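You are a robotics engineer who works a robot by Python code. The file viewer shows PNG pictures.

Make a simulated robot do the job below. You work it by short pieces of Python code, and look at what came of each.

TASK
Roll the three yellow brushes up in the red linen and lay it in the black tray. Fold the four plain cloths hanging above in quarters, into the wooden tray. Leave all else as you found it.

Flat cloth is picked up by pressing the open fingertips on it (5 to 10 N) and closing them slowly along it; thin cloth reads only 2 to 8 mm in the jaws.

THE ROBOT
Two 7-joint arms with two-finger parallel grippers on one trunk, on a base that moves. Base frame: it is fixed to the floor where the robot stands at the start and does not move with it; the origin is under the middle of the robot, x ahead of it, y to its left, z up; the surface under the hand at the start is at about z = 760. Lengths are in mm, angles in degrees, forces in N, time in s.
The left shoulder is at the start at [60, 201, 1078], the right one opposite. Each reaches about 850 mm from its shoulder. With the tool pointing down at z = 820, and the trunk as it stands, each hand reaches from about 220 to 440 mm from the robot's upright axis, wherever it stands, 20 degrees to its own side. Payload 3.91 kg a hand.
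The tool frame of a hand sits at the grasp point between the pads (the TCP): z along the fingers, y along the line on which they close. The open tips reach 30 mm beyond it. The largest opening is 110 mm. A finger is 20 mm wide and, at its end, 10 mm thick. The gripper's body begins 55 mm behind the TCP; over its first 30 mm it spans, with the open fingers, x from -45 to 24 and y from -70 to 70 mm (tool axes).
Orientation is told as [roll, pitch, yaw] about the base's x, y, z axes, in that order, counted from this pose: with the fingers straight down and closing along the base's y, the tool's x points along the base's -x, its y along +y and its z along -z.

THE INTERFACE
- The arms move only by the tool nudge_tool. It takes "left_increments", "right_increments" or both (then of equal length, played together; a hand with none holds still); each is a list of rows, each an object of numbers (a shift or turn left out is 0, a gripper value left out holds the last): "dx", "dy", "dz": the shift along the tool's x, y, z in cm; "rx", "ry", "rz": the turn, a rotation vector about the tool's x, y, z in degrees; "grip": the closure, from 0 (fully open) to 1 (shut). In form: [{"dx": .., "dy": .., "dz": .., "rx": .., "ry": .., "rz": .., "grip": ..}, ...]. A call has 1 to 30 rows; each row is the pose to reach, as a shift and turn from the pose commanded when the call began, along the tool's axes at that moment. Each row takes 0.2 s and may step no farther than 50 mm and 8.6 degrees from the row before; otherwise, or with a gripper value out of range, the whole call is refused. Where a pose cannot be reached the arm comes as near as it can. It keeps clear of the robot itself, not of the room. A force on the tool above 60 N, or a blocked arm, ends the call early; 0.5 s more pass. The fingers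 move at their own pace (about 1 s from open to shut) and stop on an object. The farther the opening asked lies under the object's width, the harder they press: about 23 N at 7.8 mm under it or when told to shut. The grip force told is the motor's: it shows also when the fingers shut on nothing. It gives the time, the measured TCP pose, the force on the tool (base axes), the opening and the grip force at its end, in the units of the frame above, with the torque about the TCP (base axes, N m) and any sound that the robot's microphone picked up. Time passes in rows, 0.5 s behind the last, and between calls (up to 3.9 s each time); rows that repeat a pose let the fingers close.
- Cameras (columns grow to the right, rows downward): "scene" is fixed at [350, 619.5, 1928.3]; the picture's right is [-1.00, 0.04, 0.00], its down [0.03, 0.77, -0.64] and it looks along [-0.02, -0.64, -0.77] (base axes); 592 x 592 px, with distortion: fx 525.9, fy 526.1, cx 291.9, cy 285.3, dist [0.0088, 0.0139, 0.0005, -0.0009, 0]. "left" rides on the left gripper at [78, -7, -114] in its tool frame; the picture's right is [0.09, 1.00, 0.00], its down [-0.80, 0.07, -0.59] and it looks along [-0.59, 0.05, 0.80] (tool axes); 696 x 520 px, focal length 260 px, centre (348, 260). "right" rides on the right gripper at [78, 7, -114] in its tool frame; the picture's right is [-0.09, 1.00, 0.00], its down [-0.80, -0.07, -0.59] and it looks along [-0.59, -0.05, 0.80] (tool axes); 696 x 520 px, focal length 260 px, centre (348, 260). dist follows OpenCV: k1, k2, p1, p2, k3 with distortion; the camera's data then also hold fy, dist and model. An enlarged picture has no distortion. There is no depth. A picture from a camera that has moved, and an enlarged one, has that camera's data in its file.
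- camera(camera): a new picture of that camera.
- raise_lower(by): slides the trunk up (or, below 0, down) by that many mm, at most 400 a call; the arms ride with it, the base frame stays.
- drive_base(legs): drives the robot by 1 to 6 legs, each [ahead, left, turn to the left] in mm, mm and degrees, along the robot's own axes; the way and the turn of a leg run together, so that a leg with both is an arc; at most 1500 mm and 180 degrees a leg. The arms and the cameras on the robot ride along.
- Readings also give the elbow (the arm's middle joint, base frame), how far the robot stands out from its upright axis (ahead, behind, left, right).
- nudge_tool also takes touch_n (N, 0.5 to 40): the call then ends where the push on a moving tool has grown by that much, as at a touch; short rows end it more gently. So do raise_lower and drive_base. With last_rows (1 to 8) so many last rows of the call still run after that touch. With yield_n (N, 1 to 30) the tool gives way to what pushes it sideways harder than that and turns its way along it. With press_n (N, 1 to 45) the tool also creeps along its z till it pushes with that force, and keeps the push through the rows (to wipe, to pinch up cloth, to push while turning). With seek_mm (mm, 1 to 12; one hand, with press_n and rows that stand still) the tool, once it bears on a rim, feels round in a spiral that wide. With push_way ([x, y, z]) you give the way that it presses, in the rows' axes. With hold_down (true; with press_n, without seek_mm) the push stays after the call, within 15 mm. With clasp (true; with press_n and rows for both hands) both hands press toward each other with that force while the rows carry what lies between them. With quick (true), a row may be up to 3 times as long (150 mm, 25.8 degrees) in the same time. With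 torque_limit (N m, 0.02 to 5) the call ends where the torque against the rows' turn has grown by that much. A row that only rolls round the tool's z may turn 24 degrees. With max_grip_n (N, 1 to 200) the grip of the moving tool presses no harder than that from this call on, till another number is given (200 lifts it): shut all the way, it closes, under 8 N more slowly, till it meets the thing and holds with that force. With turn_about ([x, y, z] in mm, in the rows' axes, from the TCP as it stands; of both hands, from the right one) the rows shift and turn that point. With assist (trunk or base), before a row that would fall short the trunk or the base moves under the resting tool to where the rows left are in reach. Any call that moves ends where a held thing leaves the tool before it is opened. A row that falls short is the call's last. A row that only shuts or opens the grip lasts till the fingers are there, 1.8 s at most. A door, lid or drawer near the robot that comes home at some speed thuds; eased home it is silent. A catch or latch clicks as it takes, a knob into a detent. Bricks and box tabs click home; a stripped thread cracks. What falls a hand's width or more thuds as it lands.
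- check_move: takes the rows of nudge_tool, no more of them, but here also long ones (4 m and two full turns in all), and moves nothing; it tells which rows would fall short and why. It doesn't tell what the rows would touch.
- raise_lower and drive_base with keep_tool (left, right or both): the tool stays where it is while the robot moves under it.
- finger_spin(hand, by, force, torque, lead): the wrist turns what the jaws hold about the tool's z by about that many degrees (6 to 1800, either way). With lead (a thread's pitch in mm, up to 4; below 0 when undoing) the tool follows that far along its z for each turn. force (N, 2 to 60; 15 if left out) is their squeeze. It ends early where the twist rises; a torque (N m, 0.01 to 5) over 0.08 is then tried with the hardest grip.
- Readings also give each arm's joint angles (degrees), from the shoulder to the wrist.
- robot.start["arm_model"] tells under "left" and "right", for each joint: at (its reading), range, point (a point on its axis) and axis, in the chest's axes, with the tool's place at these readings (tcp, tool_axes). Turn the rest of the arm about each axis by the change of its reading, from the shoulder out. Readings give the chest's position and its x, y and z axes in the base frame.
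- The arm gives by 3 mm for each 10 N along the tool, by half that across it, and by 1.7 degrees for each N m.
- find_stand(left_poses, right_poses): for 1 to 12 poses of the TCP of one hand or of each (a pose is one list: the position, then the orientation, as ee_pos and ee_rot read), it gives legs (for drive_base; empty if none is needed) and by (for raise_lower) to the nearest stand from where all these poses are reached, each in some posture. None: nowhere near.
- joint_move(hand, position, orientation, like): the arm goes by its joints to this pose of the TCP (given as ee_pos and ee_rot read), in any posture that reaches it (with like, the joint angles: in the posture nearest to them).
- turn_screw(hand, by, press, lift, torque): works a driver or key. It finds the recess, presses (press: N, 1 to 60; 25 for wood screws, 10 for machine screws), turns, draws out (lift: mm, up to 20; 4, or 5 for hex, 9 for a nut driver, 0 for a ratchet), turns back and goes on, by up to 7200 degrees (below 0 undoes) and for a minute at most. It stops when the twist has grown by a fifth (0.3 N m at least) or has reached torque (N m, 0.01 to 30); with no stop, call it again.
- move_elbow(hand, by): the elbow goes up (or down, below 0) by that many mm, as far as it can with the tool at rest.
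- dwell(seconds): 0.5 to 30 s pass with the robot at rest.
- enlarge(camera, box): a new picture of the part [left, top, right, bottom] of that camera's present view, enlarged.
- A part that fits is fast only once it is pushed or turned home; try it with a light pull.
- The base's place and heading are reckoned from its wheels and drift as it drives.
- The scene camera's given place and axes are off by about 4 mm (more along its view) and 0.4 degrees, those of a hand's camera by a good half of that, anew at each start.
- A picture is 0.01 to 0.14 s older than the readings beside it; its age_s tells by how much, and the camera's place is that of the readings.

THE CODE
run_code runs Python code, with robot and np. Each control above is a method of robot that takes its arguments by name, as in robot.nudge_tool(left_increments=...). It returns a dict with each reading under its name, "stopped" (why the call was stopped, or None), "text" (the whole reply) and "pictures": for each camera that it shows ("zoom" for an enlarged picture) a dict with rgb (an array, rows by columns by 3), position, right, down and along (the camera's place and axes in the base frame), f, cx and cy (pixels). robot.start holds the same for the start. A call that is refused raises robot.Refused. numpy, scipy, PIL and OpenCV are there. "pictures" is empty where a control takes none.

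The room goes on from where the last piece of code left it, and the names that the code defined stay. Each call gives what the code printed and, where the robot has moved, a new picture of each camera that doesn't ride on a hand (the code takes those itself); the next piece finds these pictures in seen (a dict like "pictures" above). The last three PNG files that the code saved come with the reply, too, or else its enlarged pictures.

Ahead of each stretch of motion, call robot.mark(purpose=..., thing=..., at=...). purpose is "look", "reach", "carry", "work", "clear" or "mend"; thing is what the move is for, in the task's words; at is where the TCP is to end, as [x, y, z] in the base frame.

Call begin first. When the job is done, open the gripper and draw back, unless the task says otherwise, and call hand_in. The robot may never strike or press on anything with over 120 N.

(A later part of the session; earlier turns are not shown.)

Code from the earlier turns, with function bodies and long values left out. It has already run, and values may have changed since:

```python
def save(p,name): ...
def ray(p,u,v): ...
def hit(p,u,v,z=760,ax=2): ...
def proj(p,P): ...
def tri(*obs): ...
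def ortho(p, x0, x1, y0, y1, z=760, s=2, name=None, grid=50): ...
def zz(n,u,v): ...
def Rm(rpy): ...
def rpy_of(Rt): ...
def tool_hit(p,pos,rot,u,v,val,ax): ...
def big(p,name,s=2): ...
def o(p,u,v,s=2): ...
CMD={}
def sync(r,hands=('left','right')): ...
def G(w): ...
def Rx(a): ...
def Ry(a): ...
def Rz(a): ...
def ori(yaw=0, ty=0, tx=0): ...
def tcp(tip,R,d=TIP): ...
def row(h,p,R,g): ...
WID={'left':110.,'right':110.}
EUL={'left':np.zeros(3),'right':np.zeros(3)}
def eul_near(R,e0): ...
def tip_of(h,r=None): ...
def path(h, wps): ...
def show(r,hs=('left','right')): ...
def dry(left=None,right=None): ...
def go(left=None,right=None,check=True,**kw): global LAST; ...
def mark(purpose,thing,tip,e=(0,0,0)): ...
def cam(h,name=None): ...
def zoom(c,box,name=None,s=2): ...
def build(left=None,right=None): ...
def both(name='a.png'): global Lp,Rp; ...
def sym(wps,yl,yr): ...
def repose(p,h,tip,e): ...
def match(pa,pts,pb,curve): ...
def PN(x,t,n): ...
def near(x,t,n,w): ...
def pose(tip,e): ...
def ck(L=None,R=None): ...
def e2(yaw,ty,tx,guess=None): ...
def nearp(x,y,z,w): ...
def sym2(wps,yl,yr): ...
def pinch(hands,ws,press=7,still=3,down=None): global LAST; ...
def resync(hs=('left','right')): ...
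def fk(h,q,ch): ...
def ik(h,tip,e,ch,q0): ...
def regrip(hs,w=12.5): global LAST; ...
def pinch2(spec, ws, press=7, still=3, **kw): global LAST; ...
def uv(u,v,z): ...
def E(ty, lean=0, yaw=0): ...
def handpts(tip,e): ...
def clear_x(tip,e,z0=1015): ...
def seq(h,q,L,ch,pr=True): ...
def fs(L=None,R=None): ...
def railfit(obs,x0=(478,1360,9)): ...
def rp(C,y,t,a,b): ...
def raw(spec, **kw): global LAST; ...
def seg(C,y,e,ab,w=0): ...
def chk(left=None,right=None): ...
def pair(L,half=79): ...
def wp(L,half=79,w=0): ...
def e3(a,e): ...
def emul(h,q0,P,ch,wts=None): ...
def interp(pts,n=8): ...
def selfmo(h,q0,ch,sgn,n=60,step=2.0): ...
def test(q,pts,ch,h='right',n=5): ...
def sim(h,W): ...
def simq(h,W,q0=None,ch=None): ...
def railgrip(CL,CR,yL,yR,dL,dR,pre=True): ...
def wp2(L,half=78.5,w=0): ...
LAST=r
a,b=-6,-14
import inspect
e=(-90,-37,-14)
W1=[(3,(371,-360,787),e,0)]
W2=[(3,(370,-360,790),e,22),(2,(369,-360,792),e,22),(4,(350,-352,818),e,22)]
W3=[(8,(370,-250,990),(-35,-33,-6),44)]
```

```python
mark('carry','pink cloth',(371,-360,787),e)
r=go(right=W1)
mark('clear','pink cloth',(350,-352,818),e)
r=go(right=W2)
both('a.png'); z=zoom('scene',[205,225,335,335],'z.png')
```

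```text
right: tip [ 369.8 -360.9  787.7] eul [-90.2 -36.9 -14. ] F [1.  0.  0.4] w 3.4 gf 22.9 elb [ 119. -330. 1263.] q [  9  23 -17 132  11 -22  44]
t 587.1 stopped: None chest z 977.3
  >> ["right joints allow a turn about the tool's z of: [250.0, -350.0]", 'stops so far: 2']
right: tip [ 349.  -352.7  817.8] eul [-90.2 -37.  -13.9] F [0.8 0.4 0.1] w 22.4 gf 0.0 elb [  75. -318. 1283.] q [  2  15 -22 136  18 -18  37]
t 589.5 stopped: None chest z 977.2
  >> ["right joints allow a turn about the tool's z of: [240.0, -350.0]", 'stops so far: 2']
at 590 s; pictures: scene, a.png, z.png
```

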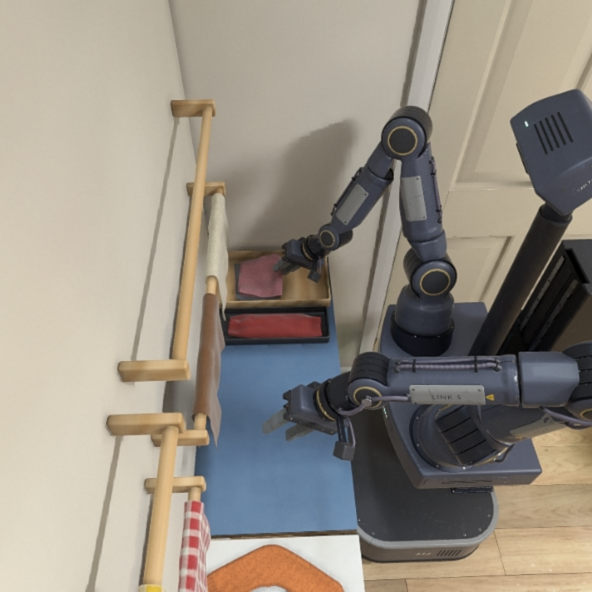

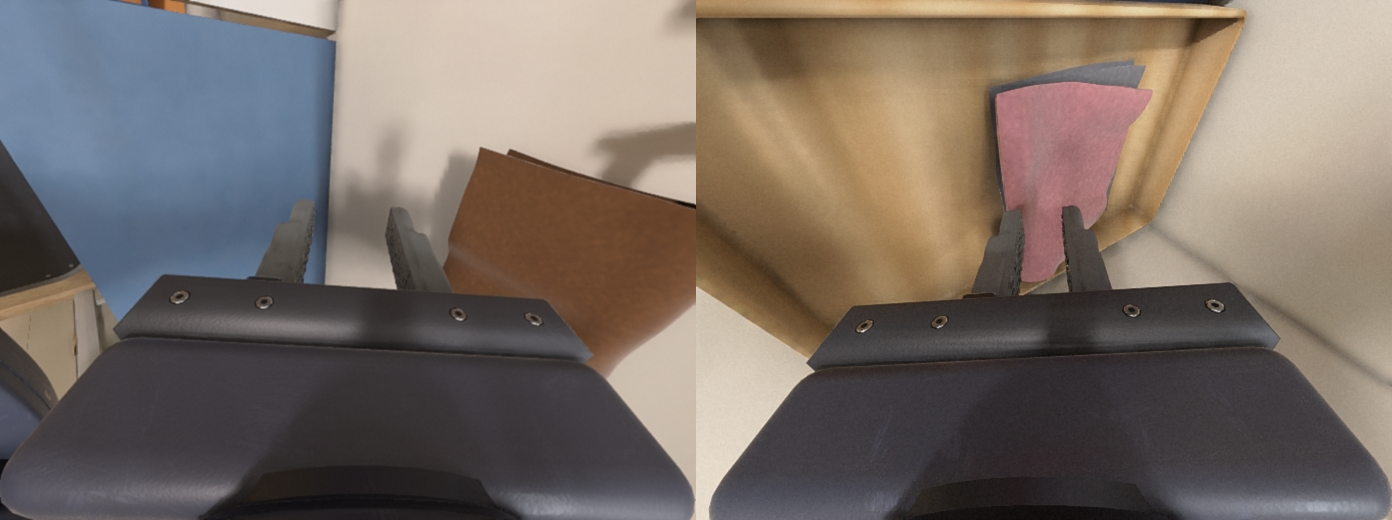

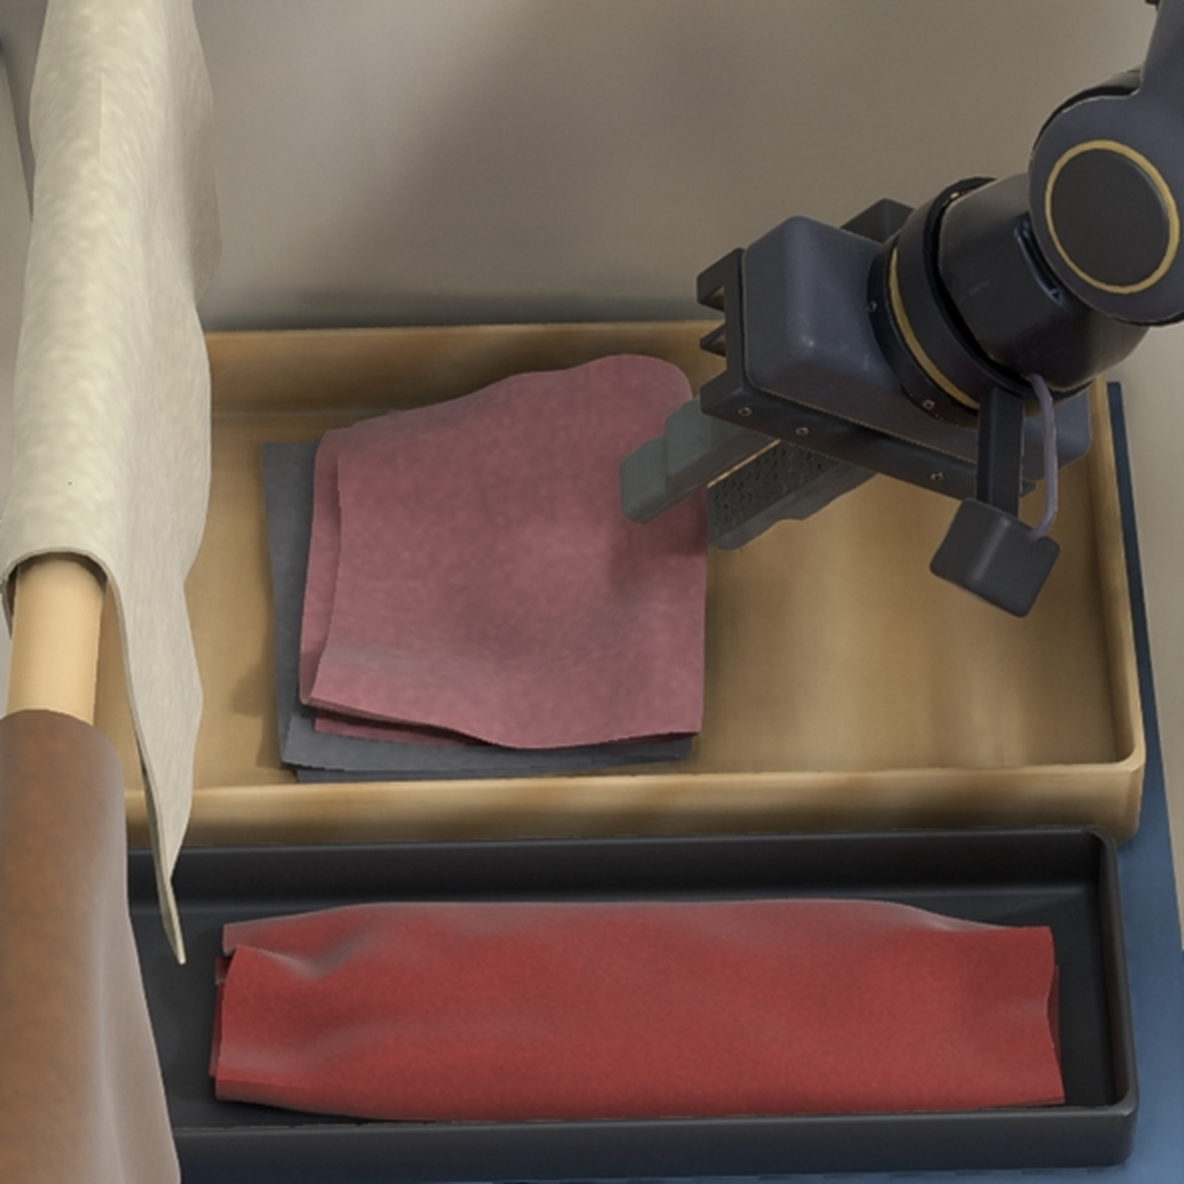

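```python
print(LAST['chest position'], LAST['left_joint angles'], LAST['right_joint angles'])
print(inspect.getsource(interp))
ch0=np.array(LAST['chest position'],float)
for j in robot.start['arm_model']['right']['joints'] if 'joints' in robot.start['arm_model']['right'] else []: print(j['range'])
def V(tip,e): return np.r_[tip,e,0]
qR=LAST['right_joint angles']; qL=LAST['left_joint angles']
C=(478,1163)
for dx,dz in [(-80,60),(-80,100),(-60,80)]:
    ch=ch0+[dx,0,dz]; sh=np.array([dx,0,dz])
    print('----',dx,dz,ch)
    for name,yc in [('brown',125),('cream',-156)]:
        try:
            pts=[V(tip_of('right')+sh,(-90,-37,-14)),V((335,-290+(yc+156)*0.3,1000),(-30,-25,-8)),V((390,yc-78.5,1150),(60,-35,0)),V(rp(C,yc-78.5,45,-45,-8),(90,-45,0)),V(rp(C,yc-78.5,45,18,-4),(90,-45,0))]
            print(name,'R',test(qR,pts,ch))
            pts=[V(tip_of('left')+sh,(-90,-40,0)),V(rp(C,yc+78.5,45,-45,-8),(-90,-45,0)),V(rp(C,yc+78.5,45,18,-4),(-90,-45,0))]
            print(name,'L',test(qL,pts,ch,'left'))
        except Exception as ex: print(ex)
```

```text
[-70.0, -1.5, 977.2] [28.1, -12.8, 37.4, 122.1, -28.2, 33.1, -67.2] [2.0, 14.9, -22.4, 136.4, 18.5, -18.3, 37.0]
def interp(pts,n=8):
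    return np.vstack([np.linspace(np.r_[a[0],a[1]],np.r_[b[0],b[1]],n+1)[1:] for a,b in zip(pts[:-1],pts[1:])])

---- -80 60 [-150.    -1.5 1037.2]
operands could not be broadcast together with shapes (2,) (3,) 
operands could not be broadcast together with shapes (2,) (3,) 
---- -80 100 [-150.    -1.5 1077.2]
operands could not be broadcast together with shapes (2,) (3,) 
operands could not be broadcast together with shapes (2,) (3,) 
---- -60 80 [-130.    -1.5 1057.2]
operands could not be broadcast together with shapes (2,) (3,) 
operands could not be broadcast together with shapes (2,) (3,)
at 590 s; pictures: none, as the robot has not moved
```

```python
def V(tip,e): return (np.array(tip,float),np.array(e,float))
print(robot.start['arm_model']['right'].keys())
am=robot.start['arm_model']['right']
for k,v in am.items():
    if isinstance(v,list) and isinstance(v[0],dict): print([j['range'] for j in v])
def whole(dx,dz,yc,verbose=True):
    ch=ch0+[dx,0,dz]; sh=np.array([dx,0,dz])
    pts=[V(tip_of('right')+sh,(-90,-37,-14)),V((335,-290+(yc+156)*0.3,1000),(-30,-25,-8)),V((390,yc-78.5,1150),(60,-35,0)),V(rp(C,yc-78.5,45,-45,-8),(90,-45,0)),V(rp(C,yc-78.5,45,18,-4),(90,-45,0))]
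    t=test(qR,pts,ch); print(' R to rail',t); q=t[2]
    lay=[(447,yc,1191,44),(350,yc,1188,38),(360,yc*0.4,1030,35),(428,0,925,38),(462,0,897,42),(428,0,874,40),(327,0,774,40)]
    t=test(q,[pts[-1]]+[V((x,y-78.5,z),(90,-tl,0)) for x,y,z,tl in lay],ch); print(' R lay',t); q=t[2]
    p2=[V((327,-78.5,774),(90,-40,0)),V((311,-78,800),(80,-38,0)),V((330,-2,800),(0,-10,0)),V((370,0,764),(0,0,0)),V((370,0,905),(0,0,0)),V((375,-180,925),(-50,-14,-5)),V((390,-360,888),(-90,-22,-8)),V((345,-360,860),(-90,-24,-10)),V((250,-360,790),(-90,-25,-14))]
    t=test(q,p2,ch); print(' R fold+tray',t)
    pts=[V(tip_of('left')+sh,(-90,-40,0)),V(rp(C,yc+78.5,45,-45,-8),(-90,-45,0)),V(rp(C,yc+78.5,45,18,-4),(-90,-45,0))]
    t=test(qL,pts,ch,'left'); print(' L to rail',t); q=t[2]
    t=test(q,[pts[-1]]+[V((x,y+78.5,z),(-90,-tl,0)) for x,y,z,tl in lay],ch,'left'); print(' L lay',t)
for dx,dz in [(-80,60),(-80,100),(-60,80)]:
    for yc in (125,-156):
        print('----',dx,dz,yc); whole(dx,dz,yc)
```

```text
dict_keys(['at', 'range', 'point', 'axis', 'slides', 'tcp', 'tool_axes'])
---- -80 60 125
 R to rail ('elb y -274..-16 x<=16 z>=1298', 'qend', array([-67,  57, -68,  62,  21,  49, -74]), 'q5', np.float64(18.0), np.float64(81.0), 'maxstep', np.float64(42.0))
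 R lay ('elb y -79..-20 x<=121 z>=1261', 'qend', array([-44,  61, -28, 124,  24, -30, -86]), 'q5', np.float64(15.0), np.float64(25.0), 'maxstep', np.float64(7.0))
 R fold+tray ('elb y -90..64 x<=172 z>=1152', 'qend', array([-33,  70, -77, 132, 124,  43, -37]), 'q5', np.float64(25.0), np.float64(124.0), 'maxstep', np.float64(22.0))
 L to rail ('elb y 294..347 x<=45 z>=1308', 'qend', array([ 19,  25,  45,  80, -60,  52, -54]), 'q5', np.float64(-60.0), np.float64(-33.0), 'maxstep', np.float64(9.0))
 L lay ('elb y 292..347 x<=200 z>=1179', 'qend', array([   8,   61,   28,  124, -136,   60,   37]), 'q5', np.float64(-136.0), np.float64(-35.0), 'maxstep', np.float64(8.0))
---- -80 60 -156
 R to rail ('elb y -281..-91 x<=16 z>=1340', 'qend', array([ -49,   29,  -61,   80,   16,   38, -104]), 'q5', np.float64(7.0), np.float64(64.0), 'maxstep', np.float64(34.0))
 R lay ('elb y -246..-40 x<=108 z>=1256', 'qend', array([-49,  64, -33, 124,  17, -28, -75]), 'q5', np.float64(-9.0), np.float64(17.0), 'maxstep', np.float64(12.0))
 R fold+tray ('elb y -125..47 x<=165 z>=1167', 'qend', array([-32,  64, -73, 132, 126,  38, -43]), 'q5', np.float64(18.0), np.float64(126.0), 'maxstep', np.float64(19.0))
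 L to rail ('elb y 188..353 x<=170 z>=1250', 'qend', array([-18,  55,  54,  58, -90,  78, -30]), 'q5', np.float64(-90.0), np.float64(-47.0), 'maxstep', np.float64(22.0))
 L lay ('elb y 189..339 x<=204 z>=1132', 'qend', array([  17,   67,   39,  124, -137,   68,   28]), 'q5', np.float64(-137.0), np.float64(-77.0), 'maxstep', np.float64(8.0))
---- -80 100 125
 R to rail ('elb y -279..-10 x<=16 z>=1335', 'qend', array([-68,  58, -66,  68,  20,  42, -73]), 'q5', np.float64(17.0), np.float64(67.0), 'maxstep', np.float64(29.0))
 R lay ('elb y -78..-15 x<=147 z>=1263', 'qend', array([-40,  69, -26, 121,  22, -35, -82]), 'q5', np.float64(14.0), np.float64(22.0), 'maxstep', np.float64(6.0))
 R fold+tray ('elb y -95..65 x<=196 z>=1171', 'qend', array([-29,  78, -73, 130, 134,  48, -40]), 'q5', np.float64(22.0), np.float64(134.0), 'maxstep', np.float64(23.0))
 L to rail ('elb y 295..352 x<=49 z>=1344', 'qend', array([ 20,  26,  44,  86, -65,  47, -49]), 'q5', np.float64(-65.0), np.float64(-34.0), 'maxstep', np.float64(7.0))
 L lay ('elb y 294..352 x<=217 z>=1175', 'qend', array([  10,   69,   26,  121, -143,   63,   39]), 'q5', np.float64(-143.0), np.float64(-37.0), 'maxstep', np.float64(9.0))
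---- -80 100 -156
 R to rail ('elb y -287..-120 x<=22 z>=1386', 'qend', array([ -44,   28,  -53,   86,   10,   30, -101]), 'q5', np.float64(1.0), np.float64(53.0), 'maxstep', np.float64(25.0))
 R lay ('elb y -300..-7 x<=120 z>=1252', 'qend', array([-49,  73, -35, 121,  12, -32, -65]), 'q5', np.float64(-26.0), np.float64(12.0), 'maxstep', np.float64(22.0))
 R fold+tray ('elb y -167..33 x<=192 z>=1196', 'qend', array([-26,  69, -66, 130, 138,  40, -51]), 'q5', np.float64(12.0), np.float64(138.0), 'maxstep', np.float64(17.0))
 L to rail ('elb y 197..355 x<=177 z>=1281', 'qend', array([-15,  56,  53,  64, -92,  75, -24]), 'q5', np.float64(-92.0), np.float64(-49.0), 'maxstep', np.float64(23.0))
 L lay ('elb y 199..336 x<=215 z>=1135', 'qend', array([  18,   73,   35,  121, -144,   69,   30]), 'q5', np.float64(-144.0), np.float64(-79.0), 'maxstep', np.float64(7.0))
---- -60 80 125
 R to rail ('elb y -279..-13 x<=16 z>=1324', 'qend', array([-72,  57, -69,  70,  20,  44, -74]), 'q5', np.float64(17.0), np.float64(76.0), 'maxstep', np.float64(36.0))
 R lay ('elb y -78..-16 x<=149 z>=1263', 'qend', array([-44,  65, -26, 126,  23, -35, -82]), 'q5', np.float64(14.0), np.float64(23.0), 'maxstep', np.float64(6.0))
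 R fold+tray ('elb y -94..67 x<=207 z>=1171', 'qend', array([-30,  74, -75, 134, 132,  48, -43]), 'q5', np.float64(24.0), np.float64(132.0), 'maxstep', np.float64(22.0))
 L to rail ('elb y 292..349 x<=46 z>=1336', 'qend', array([ 21,  22,  45,  88, -61,  48, -51]), 'q5', np.float64(-61.0), np.float64(-33.0), 'maxstep', np.float64(7.0))
 L lay ('elb y 295..349 x<=231 z>=1170', 'qend', array([  10,   66,   28,  126, -141,   65,   40]), 'q5', np.float64(-141.0), np.float64(-31.0), 'maxstep', np.float64(10.0))
---- -60 80 -156
 R to rail ('elb y -286..-102 x<=21 z>=1367', 'qend', array([ -52,   26,  -61,   87,   12,   33, -102]), 'q5', np.float64(2.0), np.float64(60.0), 'maxstep', np.float64(31.0))
 R lay ('elb y -253..-6 x<=121 z>=1252', 'qend', array([-52,  70, -35, 126,  13, -32, -65]), 'q5', np.float64(-15.0), np.float64(13.0), 'maxstep', np.float64(13.0))
 R fold+tray ('elb y -165..35 x<=199 z>=1196', 'qend', array([-27,  65, -69, 134, 136,  41, -53]), 'q5', np.float64(14.0), np.float64(136.0), 'maxstep', np.float64(17.0))
 L to rail ('elb y 201..352 x<=187 z>=1274', 'qend', array([-16,  53,  54,  66, -90,  78, -24]), 'q5', np.float64(-90.0), np.float64(-47.0), 'maxstep', np.float64(22.0))
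 L lay ('elb y 202..340 x<=231 z>=1134', 'qend', array([  17,   70,   36,  126, -142,   71,   33]), 'q5', np.float64(-142.0), np.float64(-77.0), 'maxstep', np.float64(7.0))
at 590 s; pictures: none, as the robot has not moved
```

```python
print(am['range'], am['at'])
print(robot.start['arm_model']['left']['at'])
import time
def run(q,pts,ch,h='right',n=6):
    a=emul(h,q,interp(pts,n),ch); E_=np.array([x[1] for x in a]); Q=np.array([x[0] for x in a]); return E_,Q
dx,dz=-80,80
ch=ch0+[dx,0,dz]; sh=np.array([dx,0,dz])
t0=time.time()
for yc in (125,-156):
  for w1,w2 in [(V((330,-300,940),(-45,-37,-10)),V((390,yc-78.5,1100),(45,-40,0))),
              (V((330,-300,940),(-45,-10,-5)),V((390,yc-78.5,1100),(45,-30,0))),
              (V((350,-280,940),(-45,-10,5)),V((400,yc-78.5,1080),(45,-25,15))),
              (V((350,-280,940),(-45,-45,-10)),V((400,yc-78.5,1080),(45,-50,-5))),
              (V((350,-280,940),(-45,-20,10)),V((400,yc-78.5,1080),(45,-40,20))),
              ]:
    pts=[V(tip_of('right')+sh,(-90,-37,-14)),w1,w2,V(rp(C,yc-78.5,45,-45,-8),(90,-45,0))]
    E_,Q=run(qR,pts,ch)
    print(yc,'elb y %d..%d'%(E_[:,1].min(),E_[:,1].max()),E_[-1].round(),Q[-1].round().astype(int),'len',np.abs(np.diff(Q,axis=0)).sum(0).round().astype(int))
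print(time.time()-t0)
```

```text
[[-129.0, 129.0], [-84.0, 118.0], [-147.0, 147.0], [2.0, 152.0], [-164.0, 164.0], [-115.0, 115.0], [-172.0, 172.0]] [-31.13, 24.26, -3.93, 113.73, -20.36, 53.22, 41.21]
[1.25, 14.78, -5.92, 109.93, -22.63, 54.97, 6.06]
125 elb y -307..-26 [ -18.  -62. 1356.] [-73  47 -58  70   1  48 -62] len [90 42 67 65 47 65 90]
125 elb y -284..-35 [ -18.  -61. 1355.] [-73  47 -58  70   1  48 -62] len [66 44 60 63 69 69 86]
125 elb y -285..-78 [ -11.  -79. 1361.] [-70  44 -52  70  -7  49 -58] len [64 36 59 63 69 65 81]
125 elb y -310..41 [ -29.  -26. 1338.] [-76  53 -71  70  17  50 -72] len [ 98  64  62  66  60  68 103]
125 elb y -299..-107 [   3. -107. 1367.] [-64  40 -39  70 -20  50 -50] len [70 32 42 68 65 87 74]
-156 elb y -307..-201 [ -36. -242. 1389.] [-54  16 -54  87  -9  39 -88] len [ 75  16  69  48  53  55 115]
-156 elb y -284..-112 [ -36. -231. 1390.] [-57  18 -60  87  -4  39 -91] len [ 52  60  58  45  74  66 115]
-156 elb y -285..-158 [ -36. -250. 1387.] [-51  15 -50  87 -12  39 -85] len [ 48  51  55  44  74  71 109]
-156 elb y -310..-201 [ -36. -240. 1389.] [-55  17 -56  87  -7  39 -88] len [ 79  14  67  48  39  57 119]
-156 elb y -299..-236 [ -34. -276. 1382.] [-37  12 -31  87 -22  41 -78] len [ 46  32  52  45  66  65 103]
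1.2449278831481934
at 590 s; pictures: none, as the robot has not moved
```

```python
print({k:v for k,v in LAST.items() if 'stand' in k or 'base' in k or 'reach' in k})
z=zoom('scene',[380,180,592,592],'z.png',1)
S=seen['scene']
for uv in [(497,520),(490,490),(540,470),(520,345),(530,300),(565,245),(592,250)]:
    print(uv,[hit(S,*uv,zz).round() for zz in (0,300,600)])
```

```text
{'stands out': [460.0, 290.0, 340.0, 390.0]}
(497, 520) [array([-381.,  101.,    0.]), array([-268.,  182.,  300.]), array([-154.,  263.,  600.])]
(490, 490) [array([-386.,   -0.,    0.]), array([-271.,   96.,  300.]), array([-157.,  193.,  600.])]
(540, 470) [array([-590.,  -65.,    0.]), array([-443.,   41.,  300.]), array([-297.,  148.,  600.])]
(520, 345) [array([-689., -608.,   -0.]), array([-527., -417.,  300.]), array([-366., -226.,  600.])]
(530, 300) [array([-814., -852.,    0.]), array([-633., -623.,  300.]), array([-452., -394.,  600.])]
(565, 245) [array([-1106., -1196.,     0.]), array([-880., -914.,  300.]), array([-653., -631.,  600.])]
(592, 250) [array([-1228., -1156.,     0.]), array([-982., -880.,  300.]), array([-737., -604.,  600.])]
at 590 s; pictures: z.png
```

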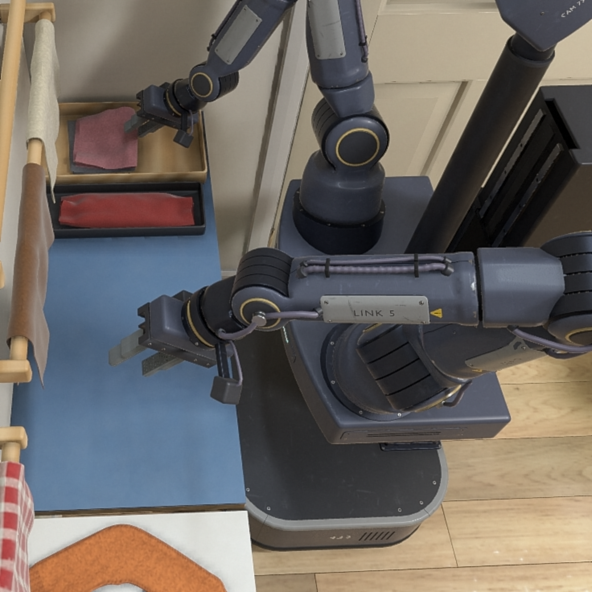

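```python
C=(478,1163); T=45; eL=(-90,-45,0); eR=(90,-45,0)
mark('reach','cream cloth',rp(C,-234.5,45,-45,-8),eR)
r=robot.raise_lower(by=80); LAST=r; show(r,('left','right'))
r=robot.drive_base(legs=[[-80,0,0]]); LAST=r; resync(); show(r,('left','right'))
print(r['text'][:600]); print(r['chest position'])
both('a.png'); z=zoom('scene',[205,225,335,335],'z.png')
```

```text
left: tip [ 365.   214.4 1100.4] eul [-90.  -40.1   0.2] F [ 0.1 -0.6 -0.1] w 43.2 gf 0.0 elb [ -77.  276. 1380.] q [ 31 -13  39 122 -27  33 -68]
right: tip [ 349.1 -353.   897.5] eul [-90.2 -37.  -13.9] F [0.8 0.6 0. ] w 22.4 gf 0.2 elb [  75. -320. 1363.] q [  4  15 -21 136  19 -19  36]
t 591.0 stopped: None chest z 1057.6
  >> ['stops so far: 2']
left: tip [ 284.4  214.3 1101. ] eul [-90.  -40.2   0.2] F [-0.1 -0.2 -0.1] w 43.2 gf 0.0 elb [-157.  276. 1380.] q [ 30 -13  39 122 -27  33 -68]
right: tip [ 268.1 -353.1  898. ] eul [-90.2 -37.  -13.9] F [1.  0.2 0.2] w 22.4 gf 0.1 elb [  -6. -320. 1363.] q [  4  15 -21 136  19 -18  36]
t 592.5 stopped: None chest z 1057.6
  >> ['stops so far: 2']
time_s: 592.5
left_ee_pos: [265.0, 214.2, 1123.9]
left_ee_rot: [40.2, 0.2, -90.0]
left_wrist_force: [-0.1, -0.2, -0.1]
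left_ft_torque: [0.04, -0.02, 0.01]
left_width: 43.2
left_grasp_force: 0.0
left_joint angles: [30.5, -13.1, 39.3, 122.0, -26.9, 32.7, -68.4]
left_elbow: [-157.0, 276.0, 1380.0]
right_ee_pos: [250.1, -347.3, 921.3]
right_ee_rot: [37.0, -13.8, -90.2]
right_wrist_force: [1.0, 0.2, 0.2]
right_ft_torque: [-0.05, 0.1, -0.04]
right_width: 22.4
right_grasp_force: 0.1
right_joint angles: [3.5, 14.8, -20.8, 136.3, 19.4, -18.5, 35.9]
right_elbow: [-6.0, -320.0, 1363.0]
trunk travel left 
[-150.9, -1.5, 1057.6]
at 592 s; pictures: scene, a.png, z.png
```

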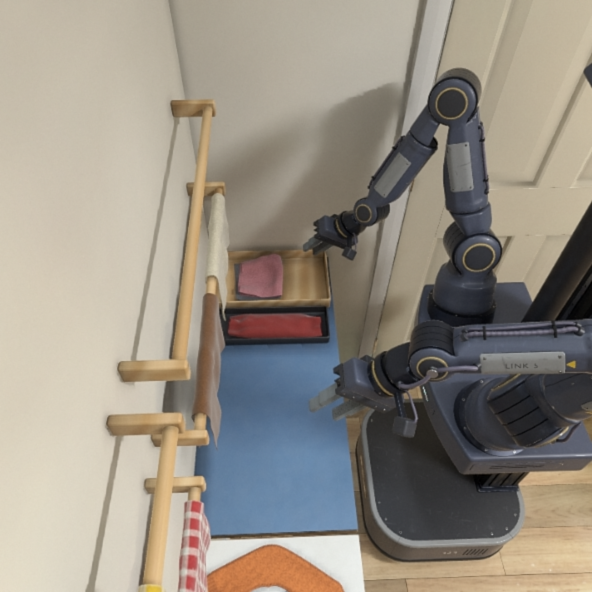

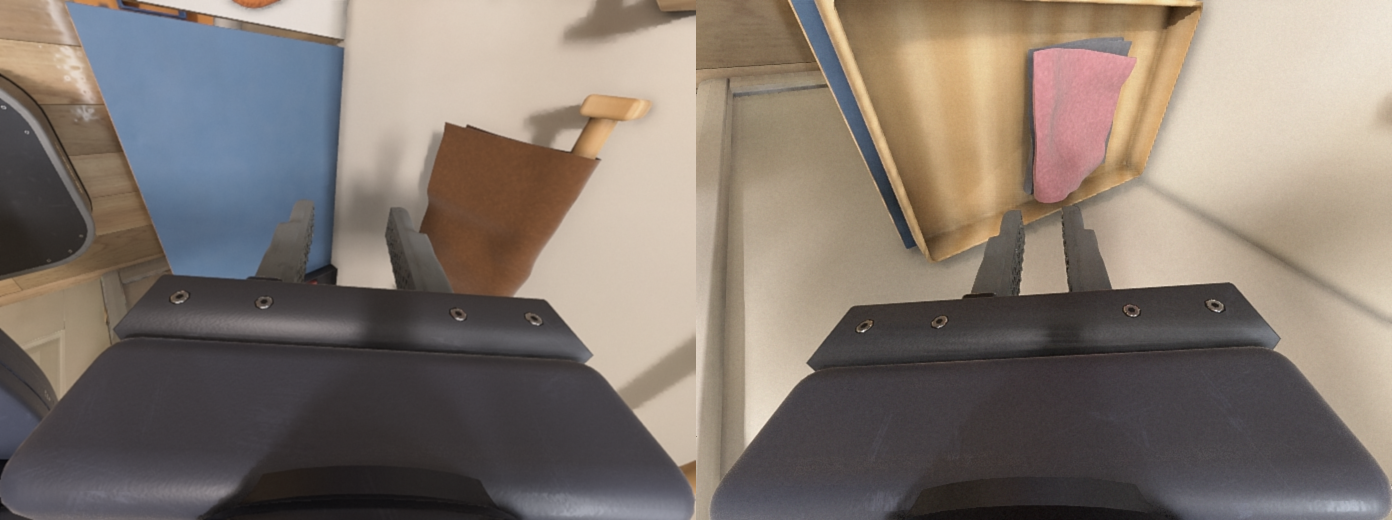

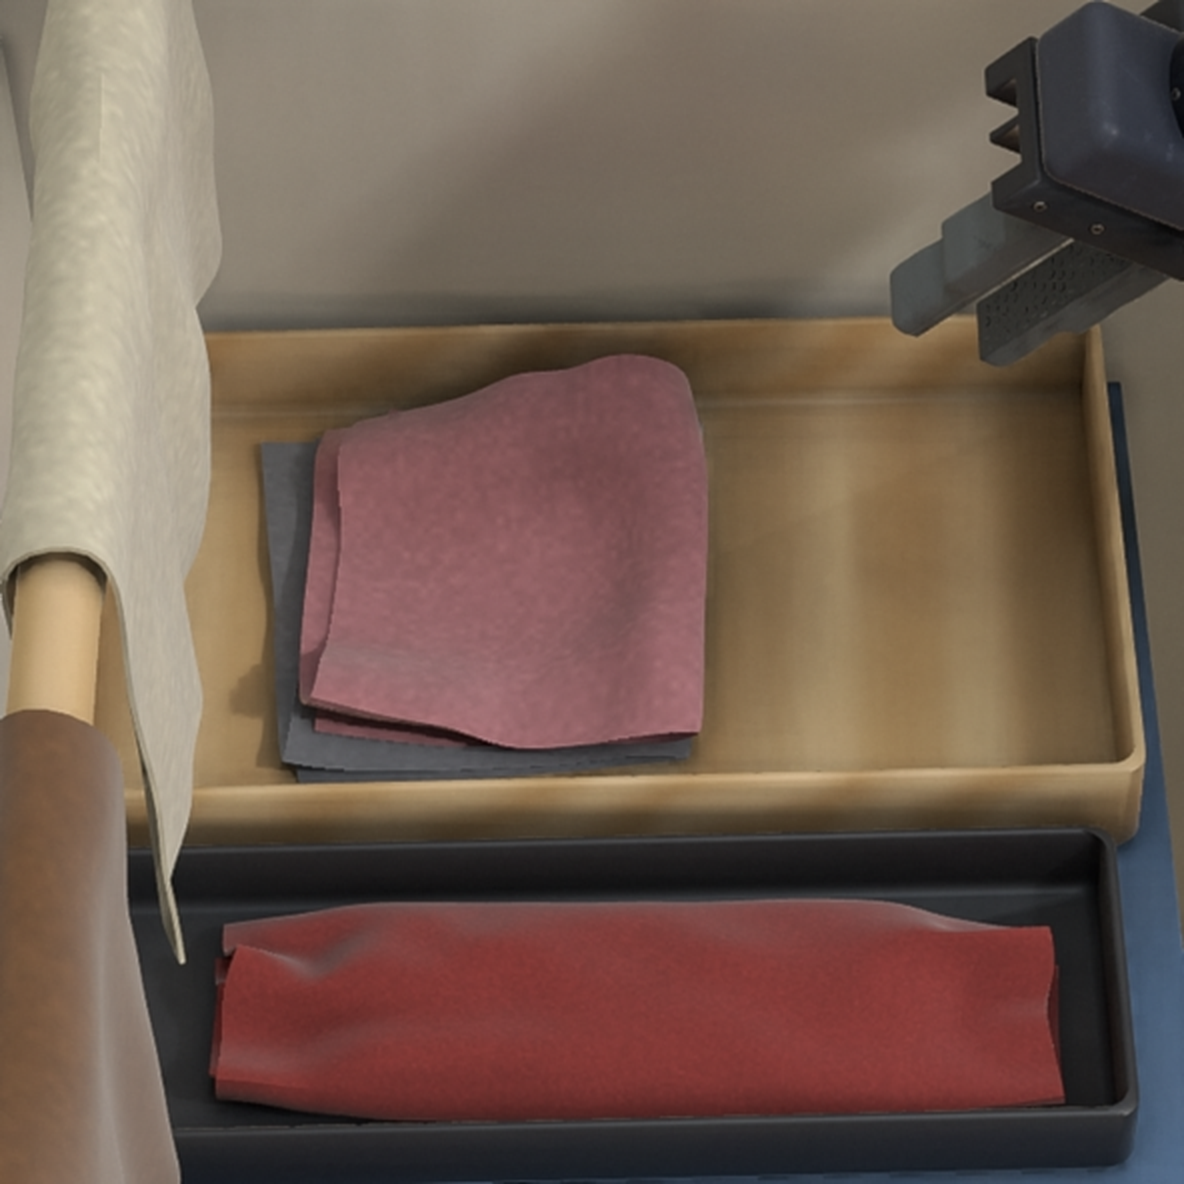

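```python
yc=-156; yL,yR=yc+78.5,yc-78.5
WR=[(8,(330,-290,965),(-45,-22,8),30),(13,(385,-240,1110),(45,-40,16),44),(8,rp(C,yR,T,-45,-8),eR,44)]
WL=[(8,(320,170,1125),(-90,-41,0),44),(13,(400,-20,1185),(-90,-44,0),44),(8,rp(C,yL,T,-45,-8),eL,44)]
sim('right',WR); sim('left',WL)
P=path('right',WR); print([clear_x(v[:3],v[3:6]) for v in P]); print([round(handpts(v[:3],v[3:6])[:,1].min()) for v in P])
PL=path('left',WL); print([round(handpts(a[:3],a[3:6])[:,1].min()-handpts(v[:3],v[3:6])[:,1].max()) for a,v in zip(PL,P)])
print(dry(left=WL,right=WR))
```

```text
right elb y -311..-223 x<=18 z>=1366 end [ -35. -260. 1386.] qend [-46  14 -43  87 -16  40 -83] qmin [-46   7 -65  87 -16 -13 -83] qmax [ -3  25 -26 134  43  40  28]
left elb y 199..337 x<=139 z>=1303 end [ 140.  199. 1303.] qend [-20  47  49  65 -83  79 -25] qmin [-20 -12  41  65 -83  33 -67] qmax [ 34  47  60 121 -28  79 -22]
[284, 298, 314, 330, 345, 358, 368, 374, 376, 376, 377, 379, 379, 378, 378, 380, 381, 382, 383, 388, 393, 398, 404, 411, 416, 421, 425, 428, 430]
[-403, -400, -396, -391, -387, -388, -391, -392, -391, -389, -386, -382, -377, -371, -363, -360, -362, -363, -363, -363, -363, -364, -366, -366, -363, -358, -351, -344, -340]
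[356, 351, 345, 339, 333, 325, 319, 313, 306, 298, 286, 266, 246, 225, 206, 184, 160, 138, 118, 102, 90, 79, 68, 60, 50, 39, 31, 26, 23]
Traceback (most recent call last):
  File "code9", line 44, in dry
    P,rows=build(left,right); t=robot.check_move(**rows)['text']; print('check:',t); return 'every row' in t
           ~~~~~^^^^^^^^^^^^
  File "code12", line 8, in build
    raise err
  File "code12", line 6, in build
    try: return _build(f(left),f(right))
                ~~~~~~^^^^^^^^^^^^^^^^^^
  File "code9", line 35, in build
    if ms>50 or mr>8.6 or n>30: raise ValueError(f'{h} step {ms:.1f} mm {mr:.1f} deg n={n}')
                                ^^^^^^^^^^^^^^^^^^^^^^^^^^^^^^^^^^^^^^^^^^^^^^^^^^^^^^^^^^^^
ValueError: left step 9.8 mm 0.1 deg n=58
at 592 s; pictures: none, as the robot has not moved
```

```python
WR=[(9,(330,-290,965),(-42,-26,2),30),(13,(385,-240,1110),(44,-40,12),44),(8,rp(C,yR,T,-45,-8),eR,44)]
WL=[(9,(320,170,1125),(-90,-41,0),44),(13,(400,-20,1185),(-90,-44,0),44),(8,rp(C,yL,T,-45,-8),eL,44)]
sim('right',WR); sim('left',WL)
P=path('right',WR); print(max(clear_x(v[:3],v[3:6]) for v in P), min(round(handpts(v[:3],v[3:6])[:,1].min()) for v in P))
if dry(left=WL,right=WR):
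    r=go(left=WL,right=WR); both('a.png')
```

```text
right elb y -312..-209 x<=11 z>=1365 end [ -36. -252. 1387.] qend [-50  15 -48  87 -12  39 -85] qmin [-51   8 -68  87 -12 -15 -85] qmax [ -2  26 -25 134  43  39  29]
left elb y 199..336 x<=139 z>=1303 end [ 140.  199. 1303.] qend [-20  47  49  65 -83  79 -25] qmin [-20 -12  40  65 -83  33 -67] qmax [ 34  47  60 121 -28  79 -22]
430 -403
check: every row is in reach
left: tip [ 439.7  -76.4 1188.7] eul [-90.  -44.7  -0.1] F [0.1 0.  0. ] w 43.2 gf 0.0 elb [ 138.  202. 1307.] q [-20  46  49  66 -82  79 -25]
right: tip [ 439.7 -234.1 1189.6] eul [ 90.3 -45.2   0.1] F [0.9 0.2 0.1] w 43.5 gf 0.1 elb [ -39. -260. 1387.] q [-48  14 -45  87 -16  39 -82]
t 599.6 stopped: None chest z 1057.9
  >> ["left joints allow a turn about the tool's z of: [140.0, -200.0]", "right joints allow a turn about the tool's z of: [310.0, -100.0]", 'stops so far: 2']
at 600 s; pictures: scene, a.png
```

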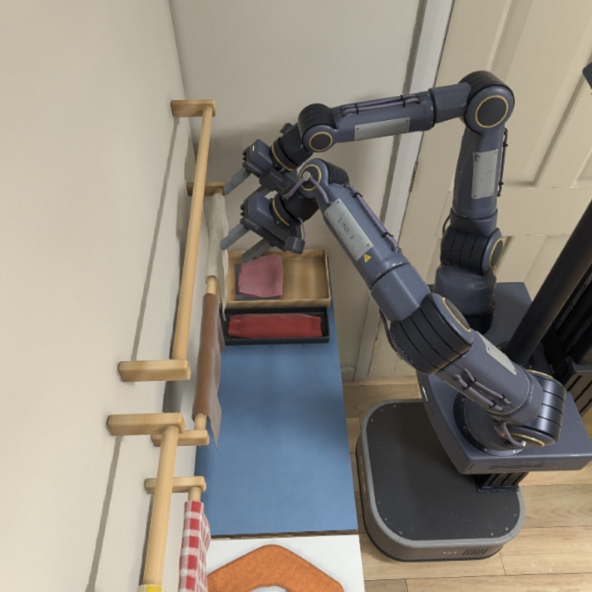

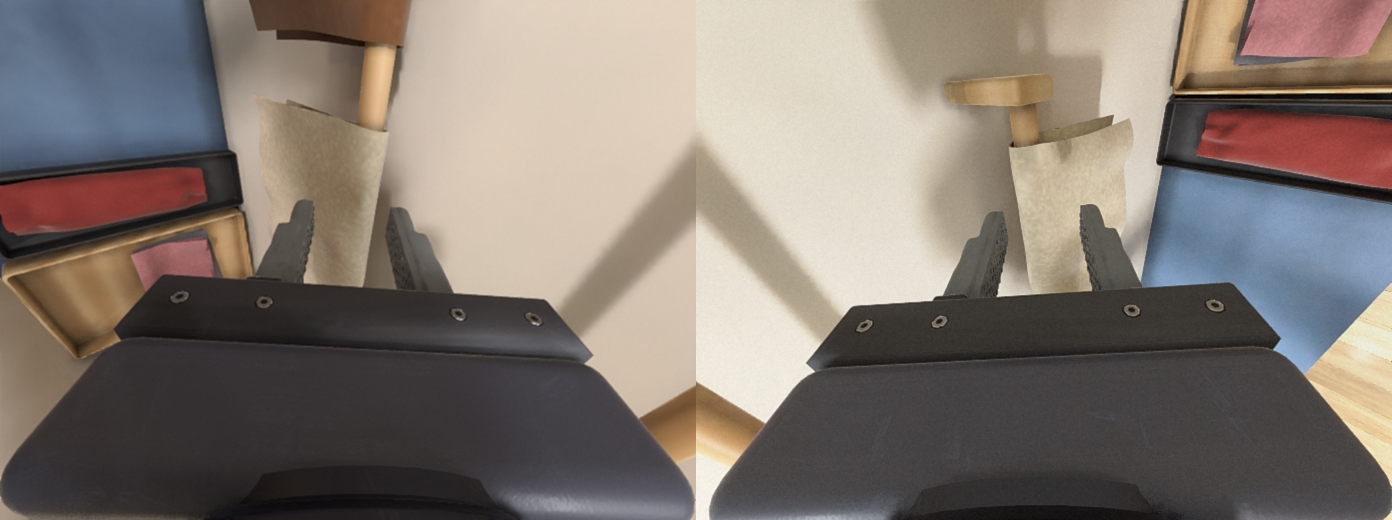

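```python
zl=zoom('left',[245,15,425,150],'zl.png',2)
zr=zoom('right',[270,60,450,195],'zr.png',2)
zs=zoom('scene',[180,250,270,340],'zs.png',2)
```

```text
at 600 s; pictures: zl.png, zr.png, zs.png
```

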